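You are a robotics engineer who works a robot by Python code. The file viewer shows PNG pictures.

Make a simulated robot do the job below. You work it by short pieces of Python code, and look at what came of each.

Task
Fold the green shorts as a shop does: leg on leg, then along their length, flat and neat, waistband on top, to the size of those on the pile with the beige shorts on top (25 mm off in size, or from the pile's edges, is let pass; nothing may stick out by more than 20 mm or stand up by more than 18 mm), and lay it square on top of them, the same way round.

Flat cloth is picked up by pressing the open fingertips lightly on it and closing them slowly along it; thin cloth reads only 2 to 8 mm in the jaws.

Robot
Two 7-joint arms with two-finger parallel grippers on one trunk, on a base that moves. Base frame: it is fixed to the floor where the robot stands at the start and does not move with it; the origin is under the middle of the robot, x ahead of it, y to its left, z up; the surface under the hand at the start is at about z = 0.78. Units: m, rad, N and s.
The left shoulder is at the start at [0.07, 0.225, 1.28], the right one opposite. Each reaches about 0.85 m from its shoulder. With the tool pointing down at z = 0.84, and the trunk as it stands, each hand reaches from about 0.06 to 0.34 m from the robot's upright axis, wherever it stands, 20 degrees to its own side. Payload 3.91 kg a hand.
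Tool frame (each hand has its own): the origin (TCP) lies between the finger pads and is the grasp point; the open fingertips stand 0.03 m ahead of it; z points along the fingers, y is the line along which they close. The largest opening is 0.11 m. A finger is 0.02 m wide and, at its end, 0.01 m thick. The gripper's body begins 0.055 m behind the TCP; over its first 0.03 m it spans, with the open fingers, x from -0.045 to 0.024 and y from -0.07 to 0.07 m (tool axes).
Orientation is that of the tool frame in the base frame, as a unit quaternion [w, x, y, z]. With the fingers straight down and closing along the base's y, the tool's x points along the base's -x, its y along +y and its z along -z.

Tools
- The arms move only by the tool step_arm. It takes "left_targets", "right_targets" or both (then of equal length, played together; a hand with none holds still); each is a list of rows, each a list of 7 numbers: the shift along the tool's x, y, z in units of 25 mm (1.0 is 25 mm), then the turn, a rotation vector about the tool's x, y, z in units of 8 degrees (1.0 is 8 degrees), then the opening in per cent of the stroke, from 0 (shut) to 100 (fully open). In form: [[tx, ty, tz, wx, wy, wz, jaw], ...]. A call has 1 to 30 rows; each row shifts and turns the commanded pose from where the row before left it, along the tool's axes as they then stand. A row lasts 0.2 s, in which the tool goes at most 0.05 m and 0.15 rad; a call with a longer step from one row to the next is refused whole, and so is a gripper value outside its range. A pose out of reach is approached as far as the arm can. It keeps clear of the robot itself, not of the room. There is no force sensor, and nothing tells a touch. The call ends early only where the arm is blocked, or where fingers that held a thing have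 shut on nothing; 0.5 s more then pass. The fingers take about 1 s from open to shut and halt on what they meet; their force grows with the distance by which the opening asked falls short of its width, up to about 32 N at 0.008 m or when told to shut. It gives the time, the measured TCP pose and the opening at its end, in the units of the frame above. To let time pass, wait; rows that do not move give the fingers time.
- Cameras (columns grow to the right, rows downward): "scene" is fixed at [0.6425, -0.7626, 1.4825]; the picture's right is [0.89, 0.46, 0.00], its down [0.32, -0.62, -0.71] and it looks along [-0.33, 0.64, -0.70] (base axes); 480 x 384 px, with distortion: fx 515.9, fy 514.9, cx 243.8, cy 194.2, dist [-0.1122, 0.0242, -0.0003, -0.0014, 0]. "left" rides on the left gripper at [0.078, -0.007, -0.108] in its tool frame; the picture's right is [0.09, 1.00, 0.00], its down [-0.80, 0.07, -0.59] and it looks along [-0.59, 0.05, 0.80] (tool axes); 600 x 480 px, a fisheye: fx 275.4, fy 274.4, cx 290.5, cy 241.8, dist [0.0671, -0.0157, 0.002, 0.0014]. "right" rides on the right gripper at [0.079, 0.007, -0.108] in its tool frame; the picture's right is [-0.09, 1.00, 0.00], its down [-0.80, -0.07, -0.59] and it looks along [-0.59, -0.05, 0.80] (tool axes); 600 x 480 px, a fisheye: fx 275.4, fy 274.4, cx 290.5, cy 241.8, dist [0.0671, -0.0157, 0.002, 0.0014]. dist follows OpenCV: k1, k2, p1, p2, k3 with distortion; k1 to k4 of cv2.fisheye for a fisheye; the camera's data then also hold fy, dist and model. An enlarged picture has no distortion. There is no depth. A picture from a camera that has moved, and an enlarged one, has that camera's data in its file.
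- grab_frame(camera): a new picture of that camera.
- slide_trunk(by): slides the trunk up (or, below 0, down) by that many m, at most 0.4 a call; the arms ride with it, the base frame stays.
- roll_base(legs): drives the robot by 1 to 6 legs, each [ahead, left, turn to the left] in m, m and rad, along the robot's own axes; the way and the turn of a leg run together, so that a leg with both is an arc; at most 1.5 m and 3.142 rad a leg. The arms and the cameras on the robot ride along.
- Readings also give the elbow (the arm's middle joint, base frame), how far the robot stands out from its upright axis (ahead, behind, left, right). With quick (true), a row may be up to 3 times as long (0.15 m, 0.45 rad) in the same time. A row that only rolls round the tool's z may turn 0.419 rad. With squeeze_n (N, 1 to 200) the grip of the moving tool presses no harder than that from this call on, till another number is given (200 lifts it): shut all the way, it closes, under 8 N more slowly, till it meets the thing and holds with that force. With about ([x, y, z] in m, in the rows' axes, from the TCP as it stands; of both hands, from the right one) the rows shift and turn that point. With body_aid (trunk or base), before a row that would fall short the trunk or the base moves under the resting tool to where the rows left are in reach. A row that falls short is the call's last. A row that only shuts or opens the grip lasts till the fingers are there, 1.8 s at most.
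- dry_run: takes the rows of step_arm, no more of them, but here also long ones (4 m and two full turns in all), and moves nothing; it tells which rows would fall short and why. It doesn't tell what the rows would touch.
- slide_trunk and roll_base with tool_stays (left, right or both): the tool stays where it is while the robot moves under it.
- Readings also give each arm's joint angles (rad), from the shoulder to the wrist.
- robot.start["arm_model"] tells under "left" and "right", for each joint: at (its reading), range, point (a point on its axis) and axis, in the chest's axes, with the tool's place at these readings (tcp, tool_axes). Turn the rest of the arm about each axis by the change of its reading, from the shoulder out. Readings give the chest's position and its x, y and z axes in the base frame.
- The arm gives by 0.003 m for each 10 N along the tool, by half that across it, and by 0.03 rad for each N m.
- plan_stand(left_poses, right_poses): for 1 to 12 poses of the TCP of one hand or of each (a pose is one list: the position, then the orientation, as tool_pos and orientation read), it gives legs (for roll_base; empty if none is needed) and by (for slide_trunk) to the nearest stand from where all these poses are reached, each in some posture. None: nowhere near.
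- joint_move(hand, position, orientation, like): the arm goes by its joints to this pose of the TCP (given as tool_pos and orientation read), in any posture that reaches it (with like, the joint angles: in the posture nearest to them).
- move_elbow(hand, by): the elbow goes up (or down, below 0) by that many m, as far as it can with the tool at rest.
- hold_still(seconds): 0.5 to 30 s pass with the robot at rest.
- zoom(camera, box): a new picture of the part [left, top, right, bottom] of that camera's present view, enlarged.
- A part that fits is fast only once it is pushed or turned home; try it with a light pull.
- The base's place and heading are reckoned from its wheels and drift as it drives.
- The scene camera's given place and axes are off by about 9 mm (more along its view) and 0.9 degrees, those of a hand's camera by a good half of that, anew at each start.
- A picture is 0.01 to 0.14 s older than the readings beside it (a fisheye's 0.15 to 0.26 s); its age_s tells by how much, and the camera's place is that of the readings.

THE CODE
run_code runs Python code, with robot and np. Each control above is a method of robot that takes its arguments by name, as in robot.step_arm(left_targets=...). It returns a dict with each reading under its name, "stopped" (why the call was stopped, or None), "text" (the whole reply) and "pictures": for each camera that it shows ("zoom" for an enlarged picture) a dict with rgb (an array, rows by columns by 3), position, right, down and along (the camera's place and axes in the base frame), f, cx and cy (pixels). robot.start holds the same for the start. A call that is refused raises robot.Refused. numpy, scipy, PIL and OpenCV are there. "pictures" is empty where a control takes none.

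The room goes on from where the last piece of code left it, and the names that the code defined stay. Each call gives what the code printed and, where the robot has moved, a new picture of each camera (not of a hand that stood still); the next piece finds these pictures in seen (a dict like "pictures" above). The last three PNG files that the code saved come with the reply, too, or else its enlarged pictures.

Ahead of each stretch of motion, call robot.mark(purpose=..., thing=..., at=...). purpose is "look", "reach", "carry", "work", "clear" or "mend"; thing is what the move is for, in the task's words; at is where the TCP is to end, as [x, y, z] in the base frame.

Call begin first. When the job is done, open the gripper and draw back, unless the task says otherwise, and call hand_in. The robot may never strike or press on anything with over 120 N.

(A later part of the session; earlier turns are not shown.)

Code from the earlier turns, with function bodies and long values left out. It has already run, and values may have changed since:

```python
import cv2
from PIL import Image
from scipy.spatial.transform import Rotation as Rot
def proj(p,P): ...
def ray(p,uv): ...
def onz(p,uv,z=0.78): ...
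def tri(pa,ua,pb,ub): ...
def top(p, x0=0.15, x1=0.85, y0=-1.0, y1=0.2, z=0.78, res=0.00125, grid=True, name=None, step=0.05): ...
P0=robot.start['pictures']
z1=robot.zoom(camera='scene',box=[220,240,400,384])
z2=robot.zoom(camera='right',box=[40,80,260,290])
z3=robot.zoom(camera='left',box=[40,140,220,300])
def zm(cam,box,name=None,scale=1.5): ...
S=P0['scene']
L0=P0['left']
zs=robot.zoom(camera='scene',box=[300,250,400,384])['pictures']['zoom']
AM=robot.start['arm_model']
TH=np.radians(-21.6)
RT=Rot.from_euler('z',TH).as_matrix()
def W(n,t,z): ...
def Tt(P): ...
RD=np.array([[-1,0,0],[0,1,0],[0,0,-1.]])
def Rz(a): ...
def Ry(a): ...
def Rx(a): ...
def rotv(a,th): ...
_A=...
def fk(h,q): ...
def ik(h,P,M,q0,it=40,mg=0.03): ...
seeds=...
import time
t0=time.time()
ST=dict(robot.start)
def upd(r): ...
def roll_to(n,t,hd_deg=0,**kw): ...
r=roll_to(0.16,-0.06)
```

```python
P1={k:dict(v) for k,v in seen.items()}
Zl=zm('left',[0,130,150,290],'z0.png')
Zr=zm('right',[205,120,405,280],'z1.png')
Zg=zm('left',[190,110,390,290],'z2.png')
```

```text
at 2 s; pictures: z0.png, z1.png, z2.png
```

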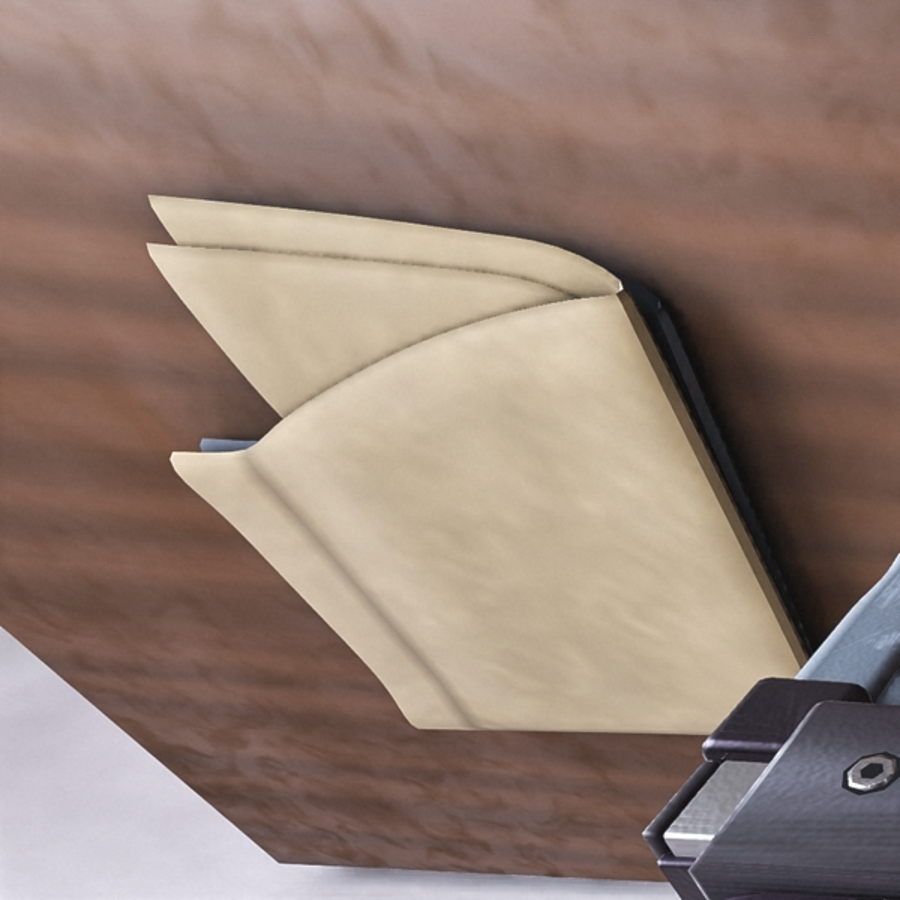

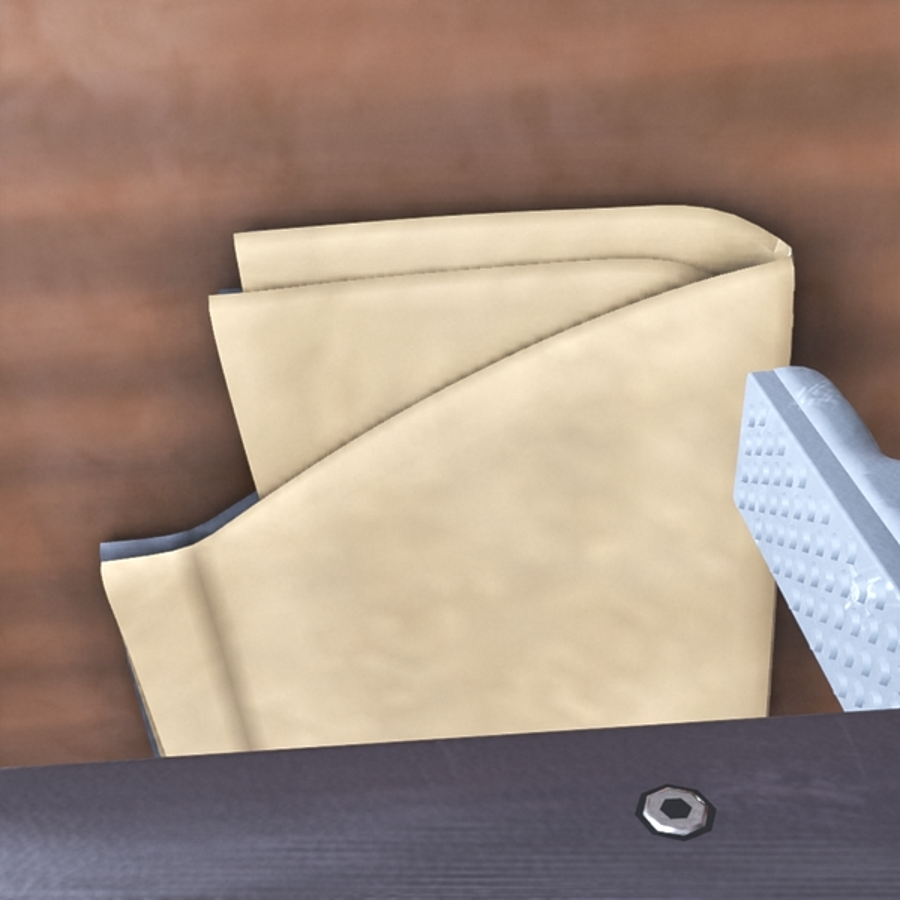

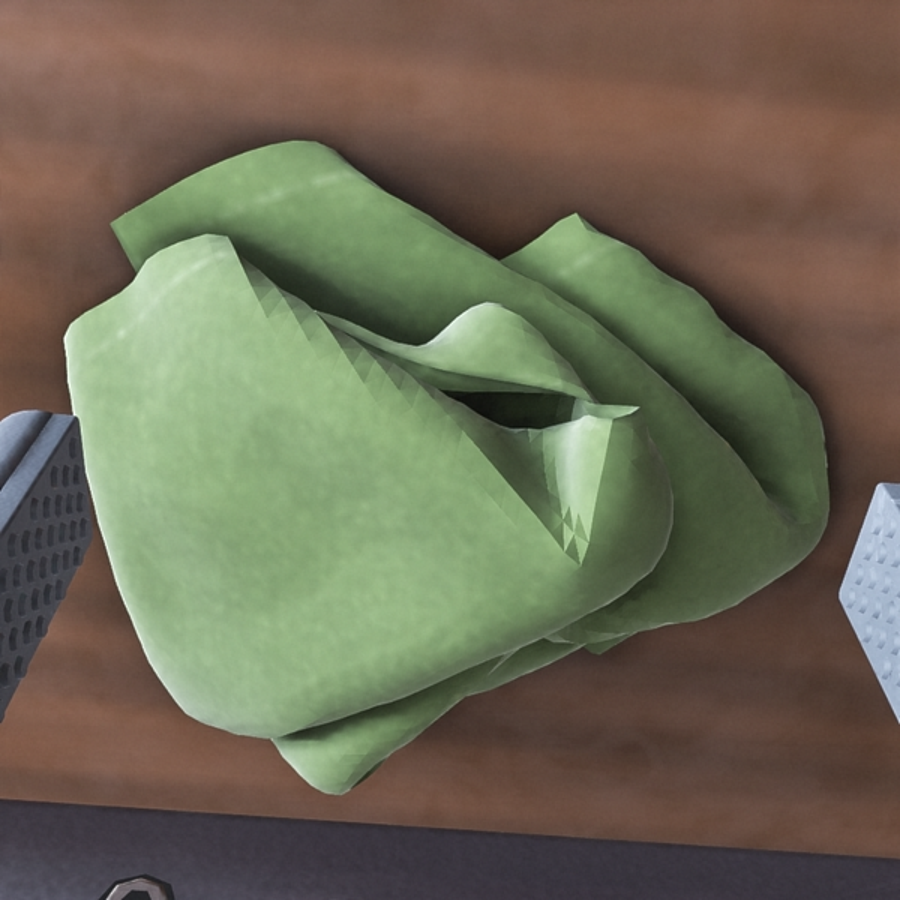

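```python
def T2(pa,a,pb,b,s1=1.5,s2=1.5):
    P,e=tri(pa,(np.array(a)+.5)/s1-.5,pb,(np.array(b)+.5)/s2-.5);return Tt(P).round(4),round(e,4)
for nm,a,b in [('lowleg',(148,196),(234,234)),('upleg',(146,244),(209,296)),('waist',(171,455),(101,563)),('blue',(202,439),(101,544)),('fold',(621,288),(790,252))]:
    print(nm,T2(Zl,a,Zr,b))
def mt(obs):
    A=np.zeros((3,3));b=np.zeros(3)
    for p,uv in obs:
        d=ray(p,uv)[0];M=np.eye(3)-np.outer(d,d);A+=M;b+=M@p['position']
    P=np.linalg.solve(A,b)
    return Tt(P).round(4),[ (proj(p,P)-np.array(uv)).round(1).tolist() for p,uv in obs]
zL0=z3['pictures']['zoom'];zR0=z2['pictures']['zoom'];zS0=z1['pictures']['zoom']
print('hem corner L-L',mt([(Zg,np.array((110,226))/1.5),(zL0,(170,165))]))
print('hem corner L-L-S',mt([(Zg,np.array((110,226))/1.5),(zL0,(170,165)),(zS0,(28,279))]))
print('hem2',mt([(Zg,np.array((577,213))/1.5),(zL0,(430,243))]))
print('far waist',mt([(Zl,np.array((415,728))/1.5),(zR0,(240,480))]))
print('waist RR',mt([(Zr,np.array((101,563))/1.5),(zR0,(177,299))]))
print('lowleg RR',mt([(Zr,np.array((234,234))/1.5),(zR0,(255,156))]))
print('fold RR',mt([(Zr,np.array((790,252))/1.5),(zR0,(520,266))]))
print('tbl corner',mt([(P1['left'],(573,75)),(L0,(440,189))]))
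print('waist corner', mt([(Zg,np.array((598,655))/1.5),(zs,(356,263.5))]))
def topT(p,n0=0.3,n1=1.08,t0=-0.95,t1=0.38,z=0.78,res=0.00125,name=None,step=0.05,grid=True):
    q=dict(p)
    for k in('position','right','down','along'): q[k]=Tt(p[k])
    return top(q,n0,n1,t0,t1,z,res,grid,name,step)
topT(P1['left'],name='a.png');topT(P1['right'],name='b.png');topT(P1['scene'],name='c.png')
```

```text
lowleg (array([ 0.5578, -0.6226,  0.7796]), np.float64(0.0014))
upleg (array([ 0.5775, -0.6347,  0.7825]), np.float64(0.0014))
waist (array([ 0.6831, -0.6992,  0.784 ]), np.float64(0.0022))
blue (array([ 0.6831, -0.7027,  0.767 ]), np.float64(0.0008))
fold (array([ 0.5789, -0.4321,  0.7867]), np.float64(0.0005))
hem corner L-L (array([ 0.5721, -0.225 ,  0.7737]), [[-1.3, -1.5], [1.1, 1.5]])
hem corner L-L-S (array([ 0.5711, -0.2271,  0.7729]), [[-5.3, -4.3], [-1.8, -1.8], [7.5, -0.1]])
hem2 (array([ 0.5554, -0.0691,  0.7711]), [[-1.0, -1.7], [0.6, 1.4]])
far waist (array([ 0.8855, -0.6973,  0.7822]), [[-0.5, 2.2], [0.6, -1.8]])
waist RR (array([ 0.6777, -0.6956,  0.7944]), [[0.3, 2.7], [0.3, -2.0]])
lowleg RR (array([ 0.5555, -0.6215,  0.7864]), [[0.0, 0.4], [-0.1, -0.3]])
fold RR (array([ 0.5774, -0.433 ,  0.7897]), [[0.0, -1.6], [-0.2, 1.0]])
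tbl corner (array([0.3422, 0.3639, 0.764 ]), [[-0.5, -0.8], [0.2, 1.0]])
waist corner (array([ 0.7309, -0.0374,  0.778 ]), [[-6.0, -4.3], [7.7, -4.3]])
at 2 s; pictures: a.png, b.png, c.png
```

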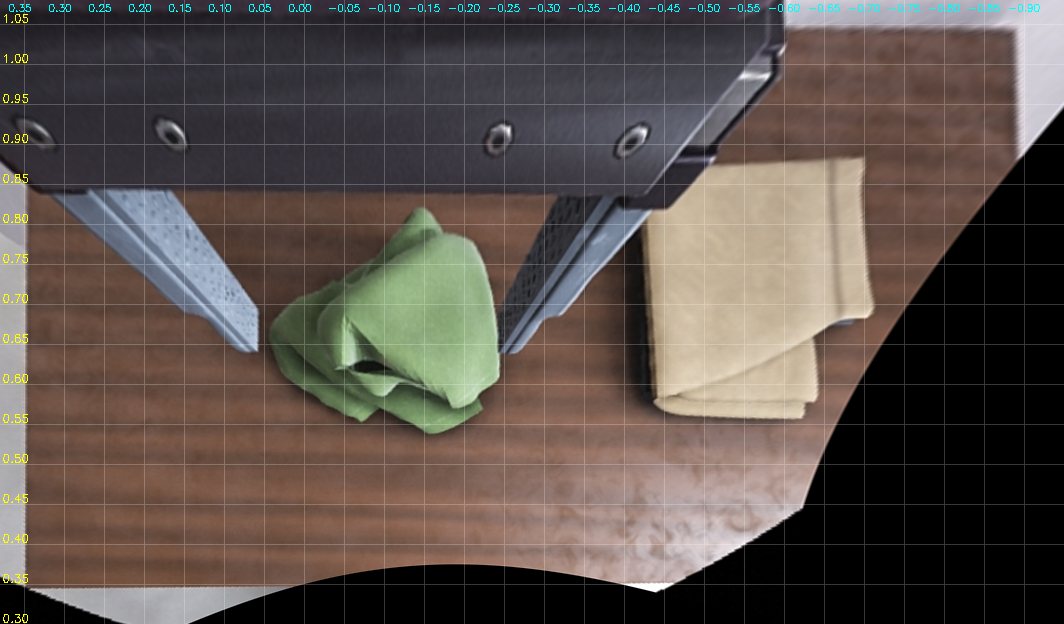

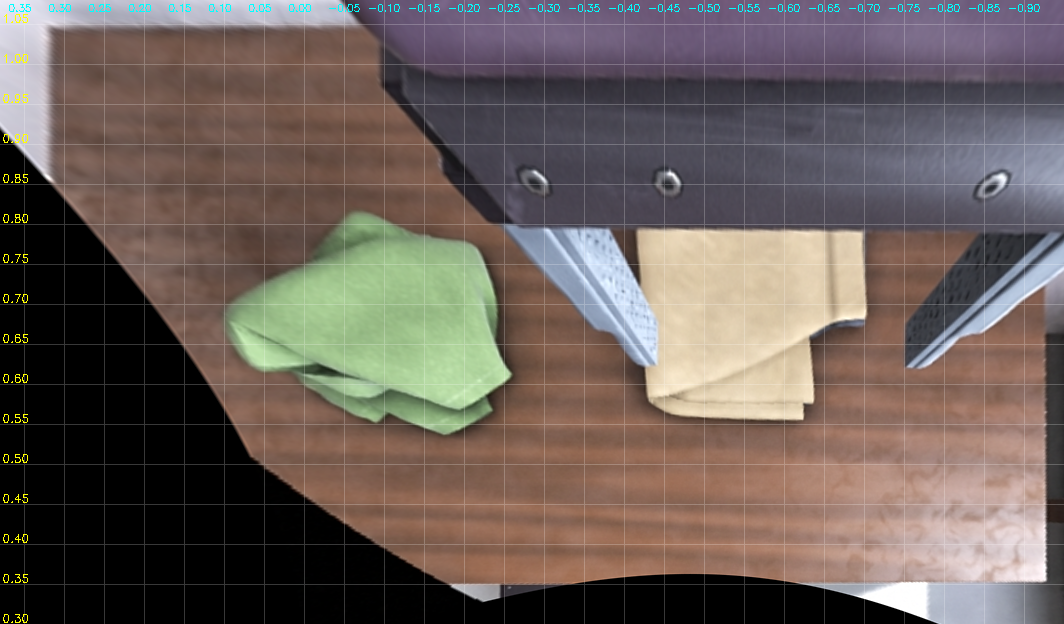

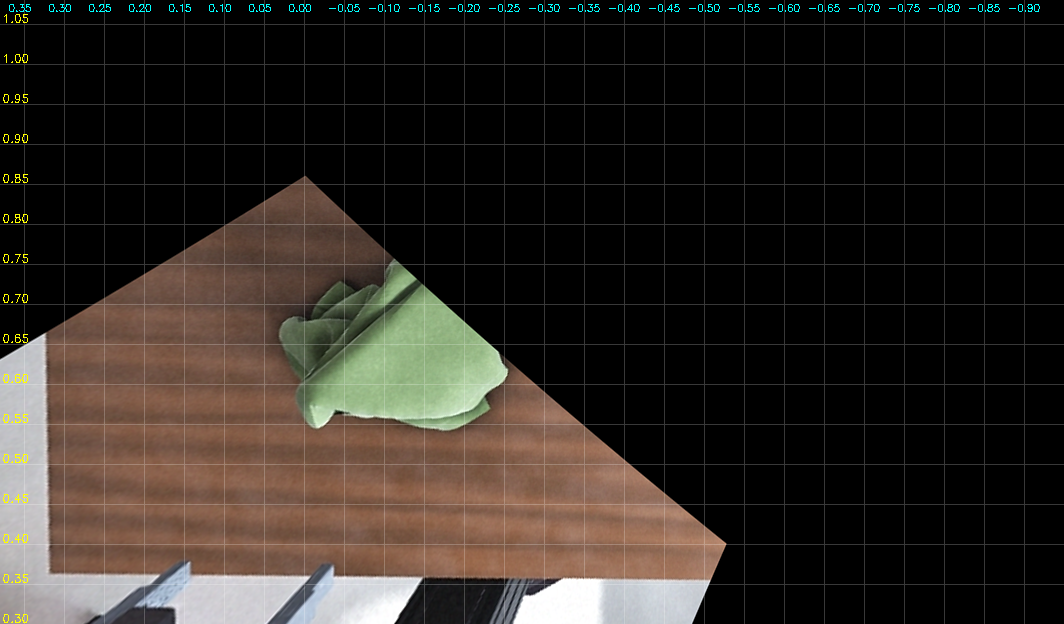

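```python
from scipy.spatial.transform import Slerp
from scipy.interpolate import PchipInterpolator
def pose(h):
    q=ST[h+'_orientation'];R=Rot.from_quat([q[1],q[2],q[3],q[0]]).as_matrix()
    return Tt(np.array(ST[h+'_tool_pos'])),RT.T@R
def ori(yaw,tilt=0,tdir=0):
    # table frame: fingers down, yawed; then leaned so that the fingers point towards heading tdir by tilt degrees
    return Rz(tdir)@Ry(-tilt)@Rz(-tdir)@Rz(yaw)@RD
CMD={h:[*pose(h),100.] for h in('left','right')}
def sync(h): CMD[h][0],CMD[h][1]=pose(h)
def plan(wl,v=0.04,w=0.13,n=None,ease=True,smooth=True):
    # wl: {hand:[(pos,R,jaw),...]} same number of waypoints; None keeps the last value
    K={}
    for h,ws in wl.items():
        L=[tuple(CMD[h])]
        for p,R,j in ws: L.append((L[-1][0] if p is None else np.array(p,float),L[-1][1] if R is None else R,L[-1][2] if j is None else float(j)))
        K[h]=L
    m=len(L);d=[]
    for i in range(m-1):
        d.append(max(max(np.linalg.norm(K[h][i+1][0]-K[h][i][0])/v,Rot.from_matrix(K[h][i][1].T@K[h][i+1][1]).magnitude()/w,0.3) for h in K))
    s=np.r_[0,np.cumsum(d)];N=n or int(np.ceil(s[-1]))+(1 if ease else 0)
    while True:
        u=np.arange(N+1)/N
        if ease and N>3:
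            sp=np.ones(N);sp[0]=sp[-1]=0.5;u=np.r_[0,np.cumsum(sp)]/sp.sum()
        ss=np.clip(u*s[-1],0,s[-1]);rows={};ok=True;path={}
        for h,L in K.items():
            Pk=np.array([a[0] for a in L])
            P=PchipInterpolator(s,Pk)(ss) if (smooth and m>2) else np.stack([np.interp(ss,s,Pk[:,k]) for k in range(3)],1)
            Rs=Slerp(s,Rot.from_matrix([a[1] for a in L]))(ss).as_matrix();J=np.interp(ss,s,[a[2] for a in L])
            rr=[]
            for i in range(N):
                dp=Rs[i].T@(P[i+1]-P[i]);dw=Rot.from_matrix(Rs[i].T@Rs[i+1]).as_rotvec()
                if np.linalg.norm(dp)>0.049 or np.linalg.norm(dw)>0.148: ok=False
                rr.append([*(dp/0.025).tolist(),*(np.degrees(dw)/8).tolist(),float(np.clip(J[i+1],0,100))])
            rows[h]=rr;path[h]=(P,Rs,J)
        if ok: return rows,path
        N+=1
def status(hs=('left','right')):
    for h in hs:
        p,R=pose(h);print(h,'p',p.round(4),'err',((p-CMD[h][0])*1000).round(1),'rot err',np.degrees(Rot.from_matrix(R@CMD[h][1].T).as_rotvec()).round(1),'open',ST[h+'_opening'],'q',ST[h+'_joint angles'],'elbow',Tt(np.array(ST[h+'_elbow'])).round(2))
    print('t',ST['time'],'chest',Tt(np.array(ST['chest position'])).round(3),'hd',round(np.degrees(ST['robot x, y, heading'][2]-TH),1))
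def dry(wl,**k):
    rows,_=plan(wl,**k);N=len(next(iter(rows.values())))
    print('rows',N)
    r=robot.dry_run(**{h+'_targets':x[:30] for h,x in rows.items()});print(r['text']);return r
def go(wl,v=0.04,w=0.13,n=None,ease=True,smooth=True,show=True,**kw):
    rows,path=plan(wl,v,w,n,ease,smooth);N=len(next(iter(rows.values())))
    nc=int(np.ceil(N/30));cs=int(np.ceil(N/nc))
    for a in range(0,N,cs):
        r=upd(robot.step_arm(**{h+'_targets':x[a:a+cs] for h,x in rows.items()},**kw));b=min(a+cs,N)
        for h in rows: CMD[h]=[path[h][0][b],path[h][1][b],path[h][2][b]]
        if r.get('stopped'):
            print(r['text'])
            for h in rows: sync(h)
            break
    if show: status(list(rows))
    return r
def mark(purpose,thing,p): robot.mark(purpose=purpose,thing=thing,at=[float(x) for x in W(*p)])
status()
dry({'left':[((0.75,-0.025,0.92),ori(53),55),((0.722,-0.04,0.79),None,None)]})
```

```text
left p [ 0.5337 -0.1136  1.0519] err [0. 0. 0.] rot err [0. 0. 0.] open 0.1101 q [2.447, -0.127, -2.248, 1.927, -0.55, 0.581, -2.66] elbow [0.43 0.11 1.5 ]
right p [ 0.5246 -0.5707  1.0722] err [0. 0. 0.] rot err [0. 0. 0.] open 0.1101 q [0.068, 2.072, -0.305, 1.859, -1.204, 0.415, 1.845] elbow [ 0.24 -0.55  1.42]
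t 2.1 chest [ 0.166 -0.064  1.279] hd -0.1
rows 13
every row is in reach
at 2 s; pictures: scene
```

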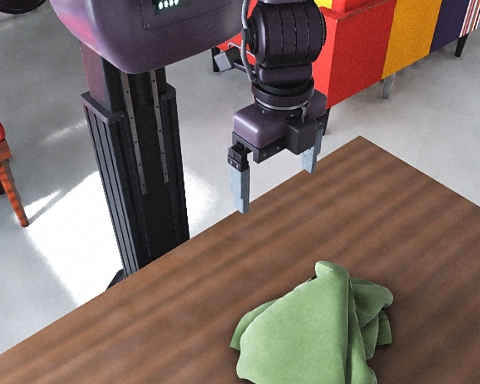

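```python
mark('reach','green shorts, waistband corner',(0.755,-0.015,0.91))
r=go({'left':[((0.69,-0.05,1.0),ori(35),70),((0.755,-0.015,0.91),ori(53),55)]})
```

```text
left p [ 0.753  -0.0129  0.9109] err [-2.   2.1  0.9] rot err [-0.2 -0.1 -0.2] open 0.0603 q [1.737, -0.038, -2.416, 1.035, -0.857, 0.543, -2.578] elbow [0.53 0.14 1.32]
t 5.0 chest [ 0.166 -0.062  1.28 ] hd -0.1
at 5 s; pictures: scene, left
```

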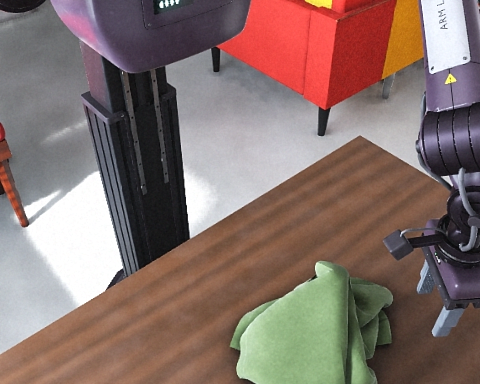

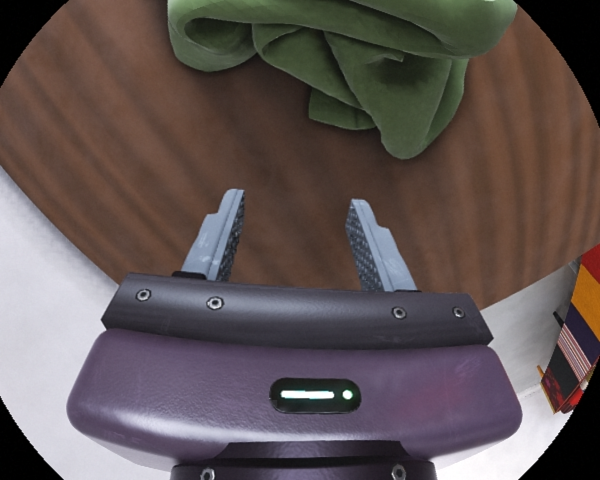

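```python
P2={k:dict(v) for k,v in seen.items()}
def zme(cam,box,name,scale=1.5,gam=0.7):
    p=robot.zoom(camera=cam,box=box)['pictures']['zoom']
    a=(255*(p['rgb']/255.)**gam).astype(np.uint8)
    im=Image.fromarray(a);im=im.resize((int(im.width*scale),int(im.height*scale)),Image.BICUBIC);im.save(name);return p
Za=zme('left',[280,10,450,170],'z0.png')
Zb=zme('left',[150,0,330,130],'z1.png')
```

```text
at 5 s; pictures: z0.png, z1.png
```

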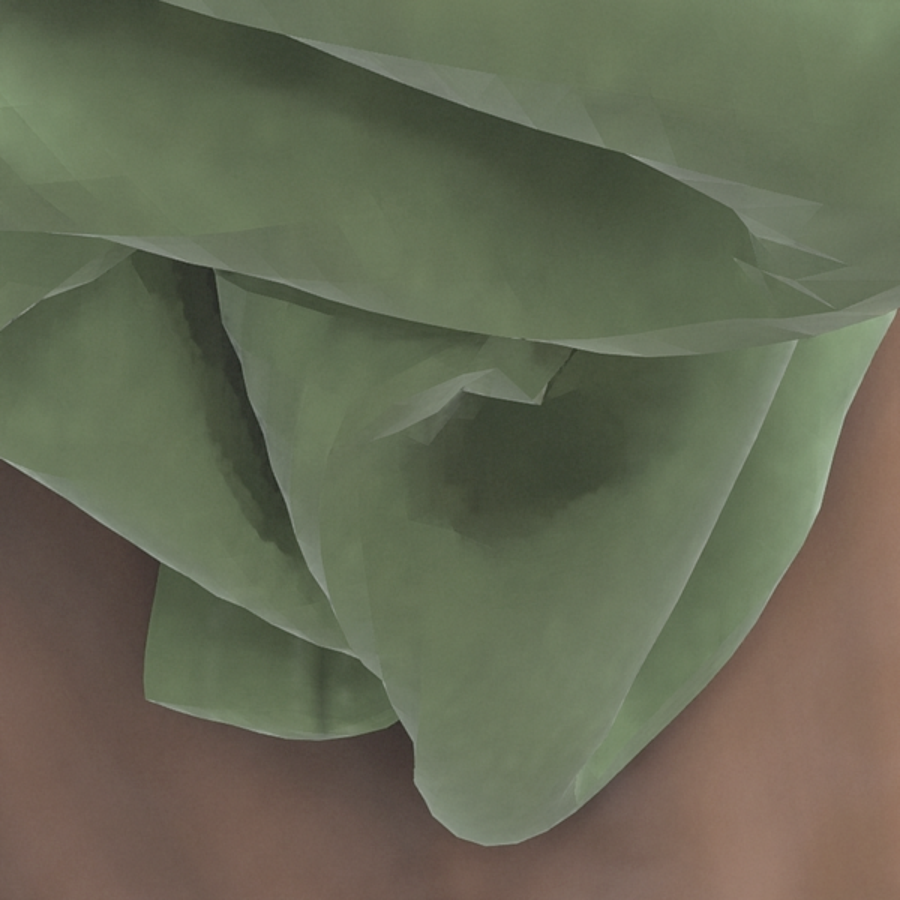

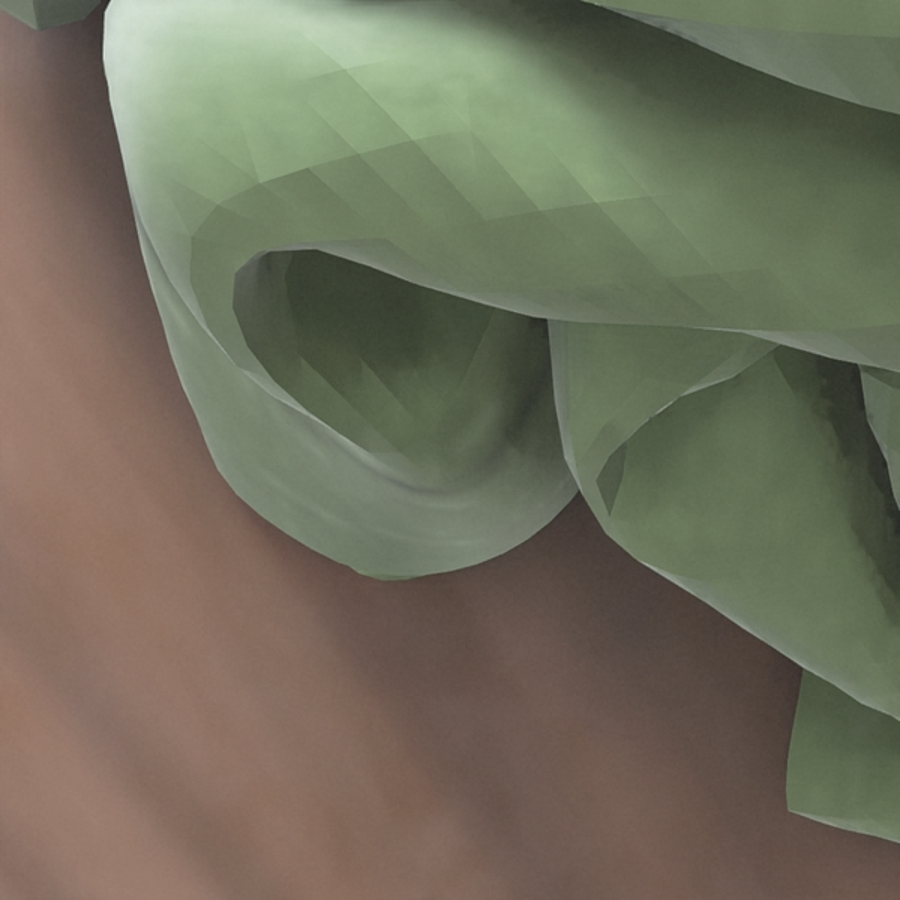

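```python
f=lambda a,s=1.5:(np.array(a,float)+.5)/s-.5
print(mt([(Za,f((146,699))),(Zg,f((598,655)))]))
print(mt([(Za,f((146,699))),(zs,(356,263.5))]))
print(mt([(Za,f((322,739))),(zs,(341,194))]))
for z in (0.755,0.765,0.775): print(z,Tt(onz(Za,f([(146,699),(160,566),(322,739),(398,720),(320,650)]),z)).round(3).tolist())
# subpixel table edge points, guided by the model
def edgepts(p,a,b,N=60,hw=14):
    out=[];im=cv2.GaussianBlur(p['rgb'].astype(np.float32),(0,0),0.7)
    for s in np.linspace(0.02,0.98,N):
        A=W(*(np.array(a)*(1-s)+np.array(b)*s));B=W(*(np.array(a)*(1-s-.005)+np.array(b)*(s+.005)))
        u=proj(p,A);u2=proj(p,B)
        if not(hw<u[0]<im.shape[1]-hw and hw<u[1]<im.shape[0]-hw): continue
        d=(u2-u)/np.linalg.norm(u2-u);nr=np.array([-d[1],d[0]])
        c=proj(p,A+(W(0.7,-0.3,a[2])-A)*0.02)
        if (c-u)@nr<0:nr=-nr
        k=np.arange(-hw,hw+.01,0.25);pp=(u+k[:,None]*nr).astype(np.float32)
        v=cv2.remap(im,pp[None,:,0],pp[None,:,1],cv2.INTER_LINEAR)[0]
        br=(v[:,0]-v[:,2])/(v.sum(1)+1)
        if br[-8:].mean()<0.08 or abs(br[:8].mean())>0.035 or v[:8].mean()<110: continue
        g=-np.gradient(v[:,2]);i=g.argmax()
        if g[i]<3 or br[min(i+12,len(br)-1)]<0.05: continue
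        out.append(u+k[i]*nr)
    return np.array(out).reshape(-1,2)
zt=0.76;cs=[(0.345,0.36,zt),(0.345,-0.94,zt),(1.07,-0.94,zt),(1.07,0.36,zt)]
views={'S':(P0['scene'],'scene',0),'L0':(P0['left'],'left',0),'R0':(P0['right'],'right',0),'L1':(P1['left'],'left',1),'R1':(P1['right'],'right',1),'L2':(P2['left'],'left',1)}
E={};ims=[]
for k,(p,_,_) in views.items():
    im=p['rgb'].copy()
    for e in range(4):
        pts=edgepts(p,cs[e],cs[(e+1)%4]);E[k,e]=pts
        for u in pts: cv2.circle(im,tuple(np.round(u).astype(int).tolist()),2,[(255,0,0),(0,255,0),(0,0,255),(255,255,0)][e],-1)
    c=np.zeros((480,600,3),np.uint8);c[:im.shape[0],:im.shape[1]]=im;ims.append(c)
Image.fromarray(np.vstack([np.hstack(ims[:3]),np.hstack(ims[3:])])).save('a.png')
```

```text
(array([ 0.7217, -0.036 ,  0.7948]), [[-1.6, -2.7], [1.6, 0.2]])
(array([ 0.7239, -0.0264,  0.7512]), [[-0.2, 0.5], [-0.3, -0.1]])
(array([0.6885, 0.0092, 0.7429]), [[0.1, -0.1], [0.1, -0.0]])
0.755 [[0.724, -0.027, 0.755], [0.706, -0.051, 0.755], [0.69, 0.005, 0.755], [0.671, 0.011, 0.755], [0.682, -0.014, 0.755]]
0.765 [[0.723, -0.029, 0.765], [0.707, -0.052, 0.765], [0.69, 0.002, 0.765], [0.673, 0.008, 0.765], [0.683, -0.017, 0.765]]
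0.775 [[0.723, -0.031, 0.775], [0.707, -0.053, 0.775], [0.691, -0.001, 0.775], [0.674, 0.005, 0.775], [0.684, -0.019, 0.775]]
at 5 s; pictures: a.png
```

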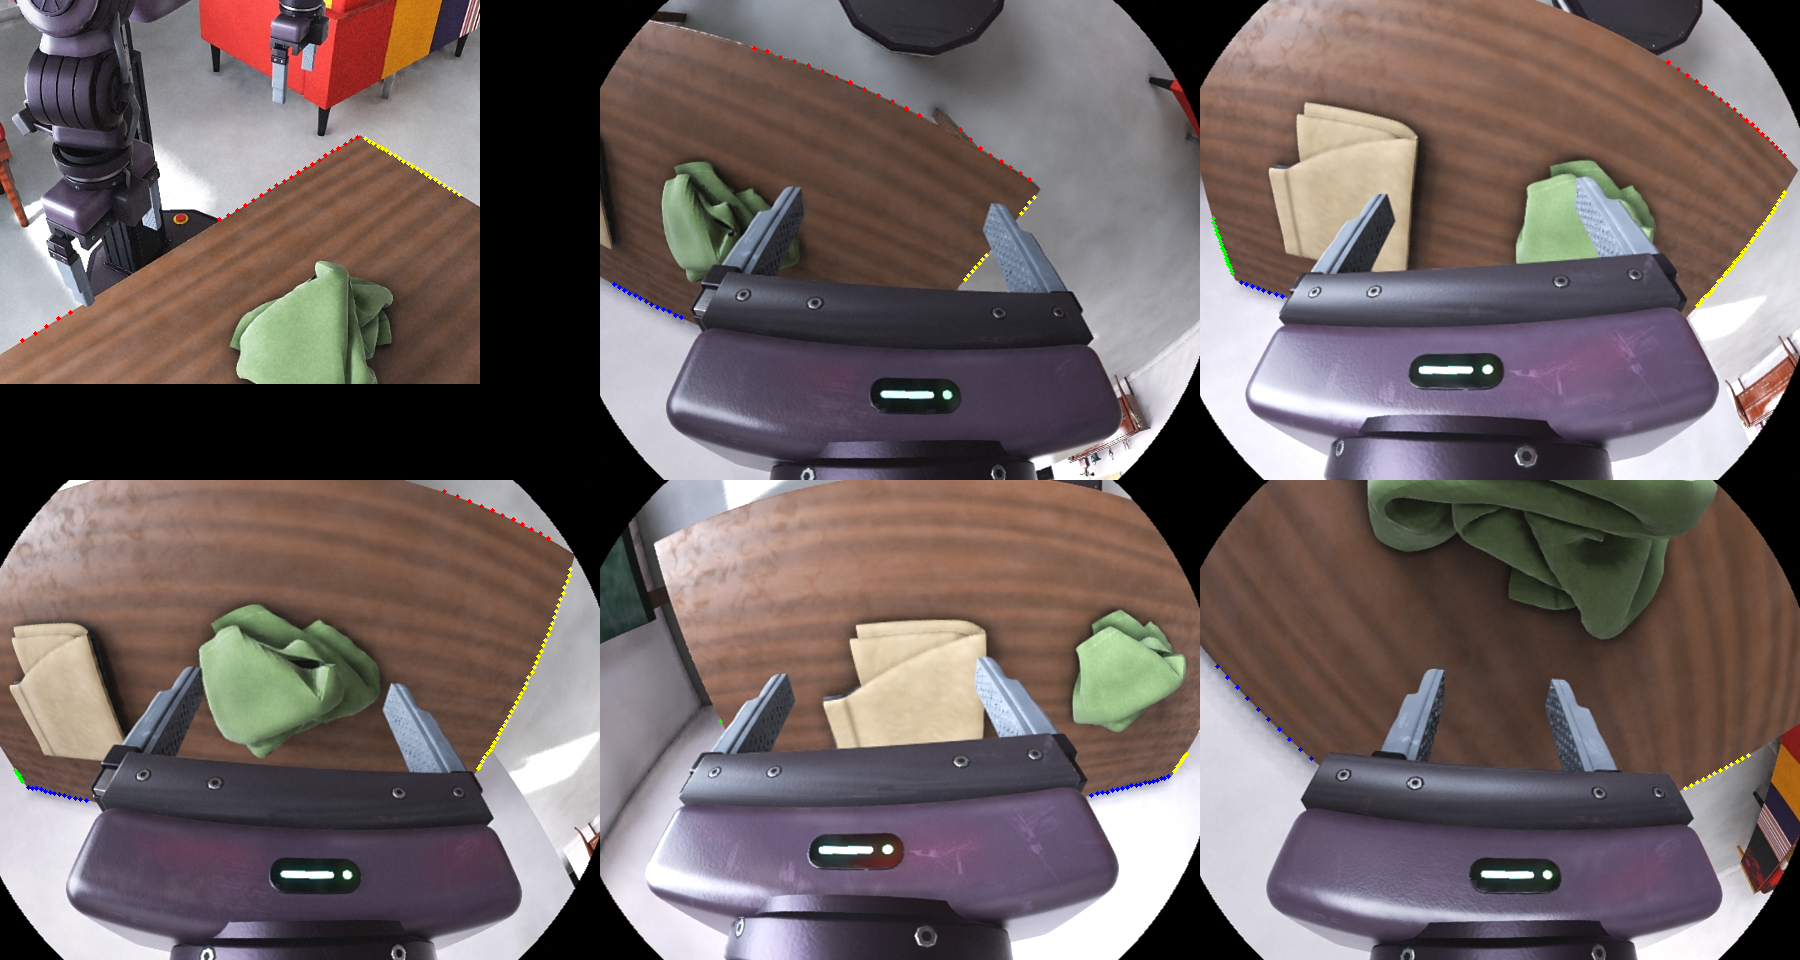

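```python
from scipy.optimize import least_squares
def corr(p,c,dr=None):
    q=dict(p);B=np.stack([p['right'],p['down'],p['along']],1)
    q['position']=p['position']+B@c[:3];B2=B@Rot.from_rotvec(c[3:]).as_matrix()
    if dr is not None:
        Rd=Rot.from_rotvec([0,0,dr[2]]).as_matrix();q['position']=Rd@q['position']+[dr[0],dr[1],0];B2=Rd@B2
    q['right'],q['down'],q['along']=B2.T;return q
# point tracks: (picture, camera, epoch, uv)
TR=[[(Zl,'left',1,f((148,196))),(Zr,'right',1,f((234,234))),(zR0,'right',0,(255,156))],
[(Zl,'left',1,f((146,244))),(Zr,'right',1,f((209,296))),(zR0,'right',0,(239,182))],
[(Zl,'left',1,f((173,452))),(Zr,'right',1,f((101,563))),(zR0,'right',0,(177,297))],
[(Zl,'left',1,f((202,439))),(Zr,'right',1,f((101,544))),(zR0,'right',0,(188,290))],
[(Zl,'left',1,f((415,728))),(zR0,'right',0,(240,480))],
[(Zg,'left',1,f((110,226))),(zL0,'left',0,(170,165)),(zS0,'scene',0,(28,279))],
[(Zg,'left',1,f((577,213))),(zL0,'left',0,(430,243))],
[(Za,'left',1,f((146,699))),(zs,'scene',0,(356,263.5))],
[(P1['right'],'right',1,(54,63)),],
]
TR=[t for t in TR if len(t)>1]
CI={'scene':0,'left':1,'right':2}
def res(x,split=False):
    C=x[:18].reshape(3,6);dr=x[18:21];n0,n1,t0,t1,z,a=x[21:27];out=[]
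    Ra=Rot.from_rotvec([0,0,a]).as_matrix()
    for (k,e),pts in E.items():
        if len(pts)<3: continue
        p,c,ep=views[k];q=corr(p,C[CI[c]],dr if ep==0 and c!='scene' else None)
        d=ray(q,pts)@RT@Ra;o=q['position']@RT@Ra
        A=np.array([(n0,0,z),(0,t0,z),(n1,0,z),(0,t1,z)][e]);u=np.array([0,1.,0]) if e%2==0 else np.array([1.,0,0])
        nr=np.cross(u,A-o);nr/=np.linalg.norm(nr)
        out.append((d@nr)*p['f']/0.5*np.sqrt(min(1,6/len(pts))))
    for tr in TR:
        ob=[(corr(p,C[CI[c]],dr if ep==0 and c!='scene' else None),uv) for p,c,ep,uv in tr]
        A=np.zeros((3,3));b=np.zeros(3)
        for p,uv in ob:
            d=ray(p,uv)[0];M=np.eye(3)-np.outer(d,d);A+=M;b+=M@p['position']
        P=np.linalg.solve(A,b)
        for p,uv in ob: out.append((proj(p,P)-uv)/1.5)
    sg=np.r_[[.006]*3,[.009]*3,[.003]*3,[.005]*3,[.003]*3,[.005]*3,.003,.003,.005]
    out.append(x[:21]/sg)
    return out if split else np.concatenate(out)
x0=np.r_[np.zeros(21),0.345,1.07,-0.94,0.36,0.76,0]
sol=least_squares(res,x0,loss='soft_l1',x_scale=0.01)
x=sol.x;cov=np.linalg.inv(sol.jac.T@sol.jac);sd=np.sqrt(np.diag(cov))
np.set_printoptions(suppress=True,linewidth=160)
print(x[:18].reshape(3,6).round(4),x[18:21].round(4),x[21:].round(4),sd[21:].round(4),sol.cost,sep='\n')
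CAL={c:x[:18].reshape(3,6)[i] for c,i in CI.items()}
for tr in TR: print(mt([(corr(p,CAL[c],x[18:21] if ep==0 and c!='scene' else None),uv) for p,c,ep,uv in tr]))
```

```text
[[ 0.0011  0.0029  0.0061  0.017   0.0028 -0.0043]
 [-0.0011 -0.0021 -0.0015 -0.0058 -0.0043 -0.0012]
 [ 0.011   0.0005 -0.0011  0.0017  0.0076 -0.0011]]
[ 0.0062 -0.0028 -0.0062]
[ 0.3471  1.0548 -0.9138  0.3438  0.7791  0.003 ]
[0.0024 0.0038 0.0084 0.0034 0.0038 0.0038]
54248.84854684728
(array([ 0.5533, -0.6062,  0.7962]), [[-10098.5, -10130.5], [0.4, -0.2], [-1.0, 0.5]])
(array([ 0.5722, -0.6177,  0.7994]), [[-10097.2, -10162.5], [0.4, 0.1], [-0.8, 0.2]])
(array([ 0.6725, -0.6788,  0.8019]), [[-10115.2, -10301.2], [-0.4, 0.2], [0.8, 0.2]])
(array([ 0.6726, -0.6817,  0.7868]), [[-10134.5, -10292.5], [-0.3, 0.2], [0.6, 0.4]])
(array([ 0.8573, -0.666 ,  0.8082]), [[-0.1, 0.5], [0.1, -0.4]])
(array([ 0.5678, -0.2234,  0.7892]), [[0.3, -0.5], [-0.9, -0.2], [0.7, 0.2]])
(array([ 0.5529, -0.0728,  0.7851]), [[0.7, 1.0], [-0.4, -0.7]])
(array([ 0.7234, -0.0358,  0.7886]), [[-0.3, 0.8], [-0.5, -0.1]])
at 5 s; pictures: none, as the robot has not moved
```

```python
_proj_old=proj
def proj(p,P):
    if p.get('model') in('fisheye','radial'): return _proj_old(p,P)
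    P=np.asarray(P,float);d=P-p['position'];Z=np.maximum(d@p['along'],1e-6)
    return np.stack([p['cx']+p['f']*(d@p['right'])/Z,p['cy']+p['f']*(d@p['down'])/Z],-1)
sol=least_squares(res,x0,loss='soft_l1',x_scale=0.01)
x=sol.x;cov=np.linalg.inv(sol.jac.T@sol.jac);sd=np.sqrt(np.diag(cov))
print(x[:18].reshape(3,6).round(4),x[18:21].round(4),x[21:].round(4),sd[21:].round(4),sol.cost,sep='\n')
CAL={c:x[:18].reshape(3,6)[i] for c,i in CI.items()}
for tr in TR: print(mt([(corr(p,CAL[c],x[18:21] if ep==0 and c!='scene' else None),uv) for p,c,ep,uv in tr]))
# fingertips drawn in the left picture
Zf=robot.zoom(camera='left',box=[195,170,405,290])['pictures']['zoom']
im=Zf['rgb'].copy();p,R=pose('left');g=ST['left_opening']/2
for q,col in((Zf,(255,0,0)),(corr(Zf,CAL['left']),(0,255,0))):
  for sy in(-1,1):
    for sx in(-1,1):
        for th in (0,0.01):
            u=proj(q,W(*(p+R@np.array([sx*0.01,sy*(g+th),0.03]))));cv2.circle(im,tuple(np.round(u).astype(int).tolist()),2,col,-1)
Image.fromarray(im).resize((1200,1200)).save('a.png')
```

```text
[[ 0.001   0.0029  0.0061  0.017   0.0029 -0.0042]
 [-0.0012 -0.0022 -0.0015 -0.006  -0.0043 -0.001 ]
 [ 0.0109  0.0006 -0.001   0.002   0.0078 -0.0011]]
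[ 0.0062 -0.0028 -0.0062]
[ 0.3471  1.0546 -0.9135  0.3438  0.7792  0.0029]
[0.0024 0.0038 0.0082 0.0034 0.0038 0.0038]
35.87318447120671
(array([ 0.5533, -0.6063,  0.7961]), [[0.5, -0.4], [0.4, -0.2], [-0.9, 0.4]])
(array([ 0.5722, -0.6178,  0.7993]), [[0.5, -0.2], [0.3, 0.1], [-0.8, -0.0]])
(array([ 0.6725, -0.6789,  0.8018]), [[-0.7, 0.1], [-0.4, 0.2], [0.8, 0.1]])
(array([ 0.6726, -0.6818,  0.7867]), [[-0.6, -0.2], [-0.3, 0.2], [0.6, 0.3]])
(array([ 0.857 , -0.6657,  0.8084]), [[-0.1, 0.6], [0.1, -0.5]])
(array([ 0.5677, -0.2234,  0.7891]), [[0.3, -0.5], [-0.9, -0.2], [0.7, 0.2]])
(array([ 0.5529, -0.0728,  0.7851]), [[0.7, 1.0], [-0.4, -0.7]])
(array([ 0.7233, -0.0359,  0.7887]), [[-0.4, 0.8], [-0.5, -0.1]])
at 5 s; pictures: a.png
```

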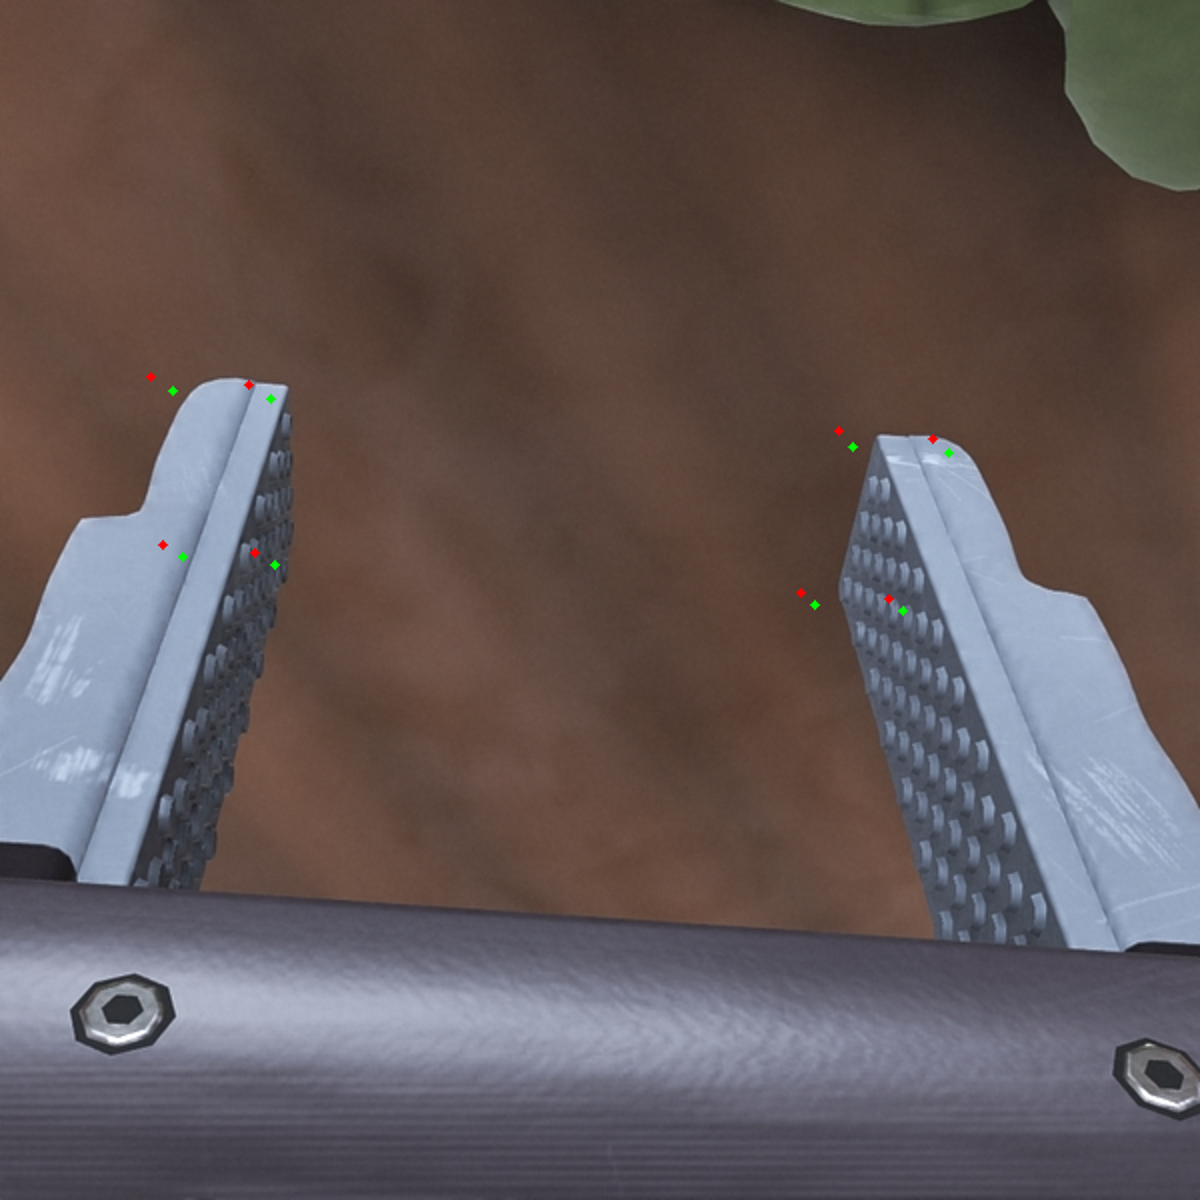

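```python
Zf2=robot.zoom(camera='right',box=[160,160,410,260])['pictures']['zoom']
im=Zf2['rgb'].copy();p,R=pose('right');g=ST['right_opening']/2
for q,col in((Zf2,(255,0,0)),(corr(Zf2,CAL['right']),(0,255,0))):
  for sy in(-1,1):
    for sx in(-1,1):
        u=proj(q,W(*(p+R@np.array([sx*0.01,sy*g,0.03]))));cv2.circle(im,tuple(np.round(u).astype(int).tolist()),1,col,-1)
Image.fromarray(im).resize((1200,1200)).save('a.png')
```

```text
at 5 s; pictures: a.png
```

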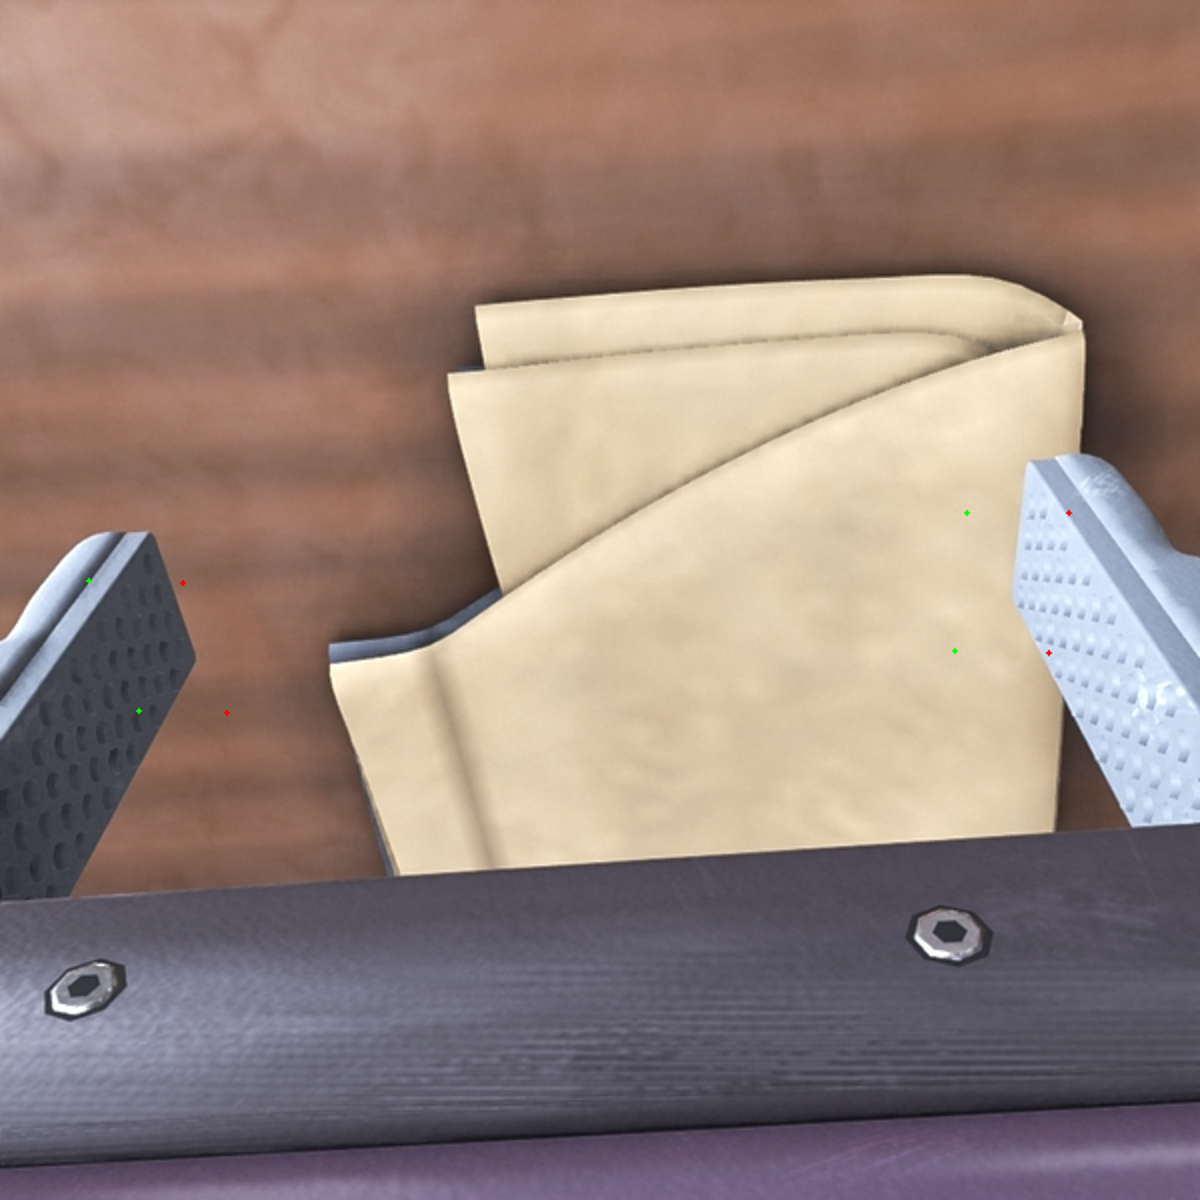

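```python
FT=[]
for h,Z,pts in(('left',Zf,[((288,387),1,-1),((879,436),1,1),((839,597),-1,1)]),('right',Zf2,[((149,533),1,-1),((196,659),-1,-1),((1028,463),1,1),((1014,599),-1,1)])):
    p,R=pose(h);g=ST[h+'_opening']/2
    for uv,sx,sy in pts: FT.append((Z,h,f(uv,2),W(*(p+R@np.array([sx*0.01,sy*g,0.03])))))
def res2(x):
    C=x[:18].reshape(3,6)
    return np.r_[res(x),np.concatenate([(proj(corr(Z,C[CI[h]]),P)-uv)/2.0 for Z,h,uv,P in FT]),(x[25]-0.78)/0.004]
sol=least_squares(res2,x0,loss='soft_l1',x_scale=0.01,f_scale=2)
x=sol.x;cov=np.linalg.inv(sol.jac.T@sol.jac);sd=np.sqrt(np.diag(cov))
print(x[:18].reshape(3,6).round(4),x[18:21].round(4),x[21:].round(4),sd[21:].round(4),sol.cost,sep='\n')
CAL={c:x[:18].reshape(3,6)[i] for c,i in CI.items()}
for tr in TR: print(mt([(corr(p,CAL[c],x[18:21] if ep==0 and c!='scene' else None),uv) for p,c,ep,uv in tr]))
print([(proj(corr(Z,CAL[h]),P)-uv).round(1).tolist() for Z,h,uv,P in FT])
print([np.abs(o).max().round(1) for o in res(x,True)])
print(Tt(onz(corr(Za,CAL['left']),f([(146,699),(160,566),(322,739),(398,720),(320,650)]),0.785)).round(3).tolist())
```

```text
[[ 0.002   0.0032 -0.0003  0.0152 -0.     -0.0085]
 [-0.0038 -0.0011 -0.0017 -0.0064 -0.002  -0.0063]
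 [ 0.0026  0.0073 -0.0004  0.0053  0.0114 -0.0051]]
[ 0.0037 -0.0008 -0.007 ]
[ 0.3469  1.0611 -0.9267  0.3423  0.7776  0.0078]
[0.0009 0.0019 0.0043 0.0019 0.0014 0.0025]
58.783691716288494
(array([ 0.5589, -0.6152,  0.7932]), [[0.0, 0.2], [-0.1, -0.3], [-0.1, 0.1]])
(array([ 0.5781, -0.6268,  0.7964]), [[0.0, 0.5], [-0.1, 0.0], [0.0, -0.3]])
(array([ 0.68  , -0.688 ,  0.7991]), [[-1.0, 0.6], [-0.7, 0.2], [1.4, -0.3]])
(array([ 0.6801, -0.691 ,  0.7839]), [[-0.9, 0.3], [-0.6, 0.2], [1.2, -0.0]])
(array([ 0.8671, -0.6741,  0.8053]), [[-0.1, 0.8], [0.1, -0.7]])
(array([ 0.5701, -0.226 ,  0.7879]), [[1.1, -0.5], [-1.5, -0.4], [0.6, 0.4]])
(array([ 0.5549, -0.0747,  0.7826]), [[1.0, 1.5], [-0.6, -1.1]])
(array([ 0.726 , -0.0364,  0.788 ]), [[-0.2, 0.4], [-0.2, -0.1]])
[[3.1, -0.3], [-1.7, 0.2], [-1.9, -0.8], [-0.4, -2.1], [-1.0, 2.2], [1.3, -0.2], [-0.6, 3.4]]
[np.float64(1.6), np.float64(0.4), np.float64(7.7), np.float64(0.8), np.float64(0.7), np.float64(0.6), np.float64(0.7), np.float64(0.8), np.float64(0.3), np.float64(0.8), np.float64(0.8), np.float64(0.8), np.float64(0.7), np.float64(0.8), np.float64(1.2), np.float64(0.6), np.float64(0.7), np.float64(0.2), np.float64(0.2), np.float64(0.1), np.float64(0.3), np.float64(0.1), np.float64(0.2), np.float64(0.7), np.float64(0.4), np.float64(0.9), np.float64(0.6), np.float64(0.4), np.float64(0.8), np.float64(0.5), np.float64(0.4), np.float64(0.7), np.float64(1.0), np.float64(0.4), np.float64(1.0), np.float64(0.8), np.float64(0.3), np.float64(0.2), np.float64(2.4)]
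[[0.726, -0.036, 0.785], [0.711, -0.057, 0.785], [0.696, -0.007, 0.785], [0.679, -0.002, 0.785], [0.689, -0.024, 0.785]]
at 5 s; pictures: none, as the robot has not moved
```

```python
ZT=0.778
def C(p,cam): return corr(p,CAL[cam])
def drawgrip(im,n1,t1,res,c,yaw,op,col=(255,0,0)):
    R=ori(yaw)
    for sy in(-1,1):
        pts=[np.array([c[0],c[1],0])+R@np.array([a,sy*(op/2+b),0]) for a,b in((-.01,0),(.01,0),(.01,.01),(-.01,.01))]
        cv2.polylines(im,[np.array([[(t1-p[1])/res,(n1-p[0])/res] for p in pts]).round().astype(np.int32)],True,col,1)
im=topT(C(Za,'left'),0.64,0.77,-0.10,0.04,0.785,0.0002,step=0.01)
im=(255*(im/255.)**0.7).astype(np.uint8)
drawgrip(im,0.77,0.04,0.0002,(0.711,-0.033),48,0.044)
Image.fromarray(im).save('a.png')
im=topT(C(zs,'scene'),0.64,0.77,-0.10,0.04,0.785,0.0002,step=0.01)
im=(255*(im/255.)**0.7).astype(np.uint8)
drawgrip(im,0.77,0.04,0.0002,(0.711,-0.033),48,0.044)
Image.fromarray(im).save('b.png')
```

```text
at 5 s; pictures: a.png, b.png
```

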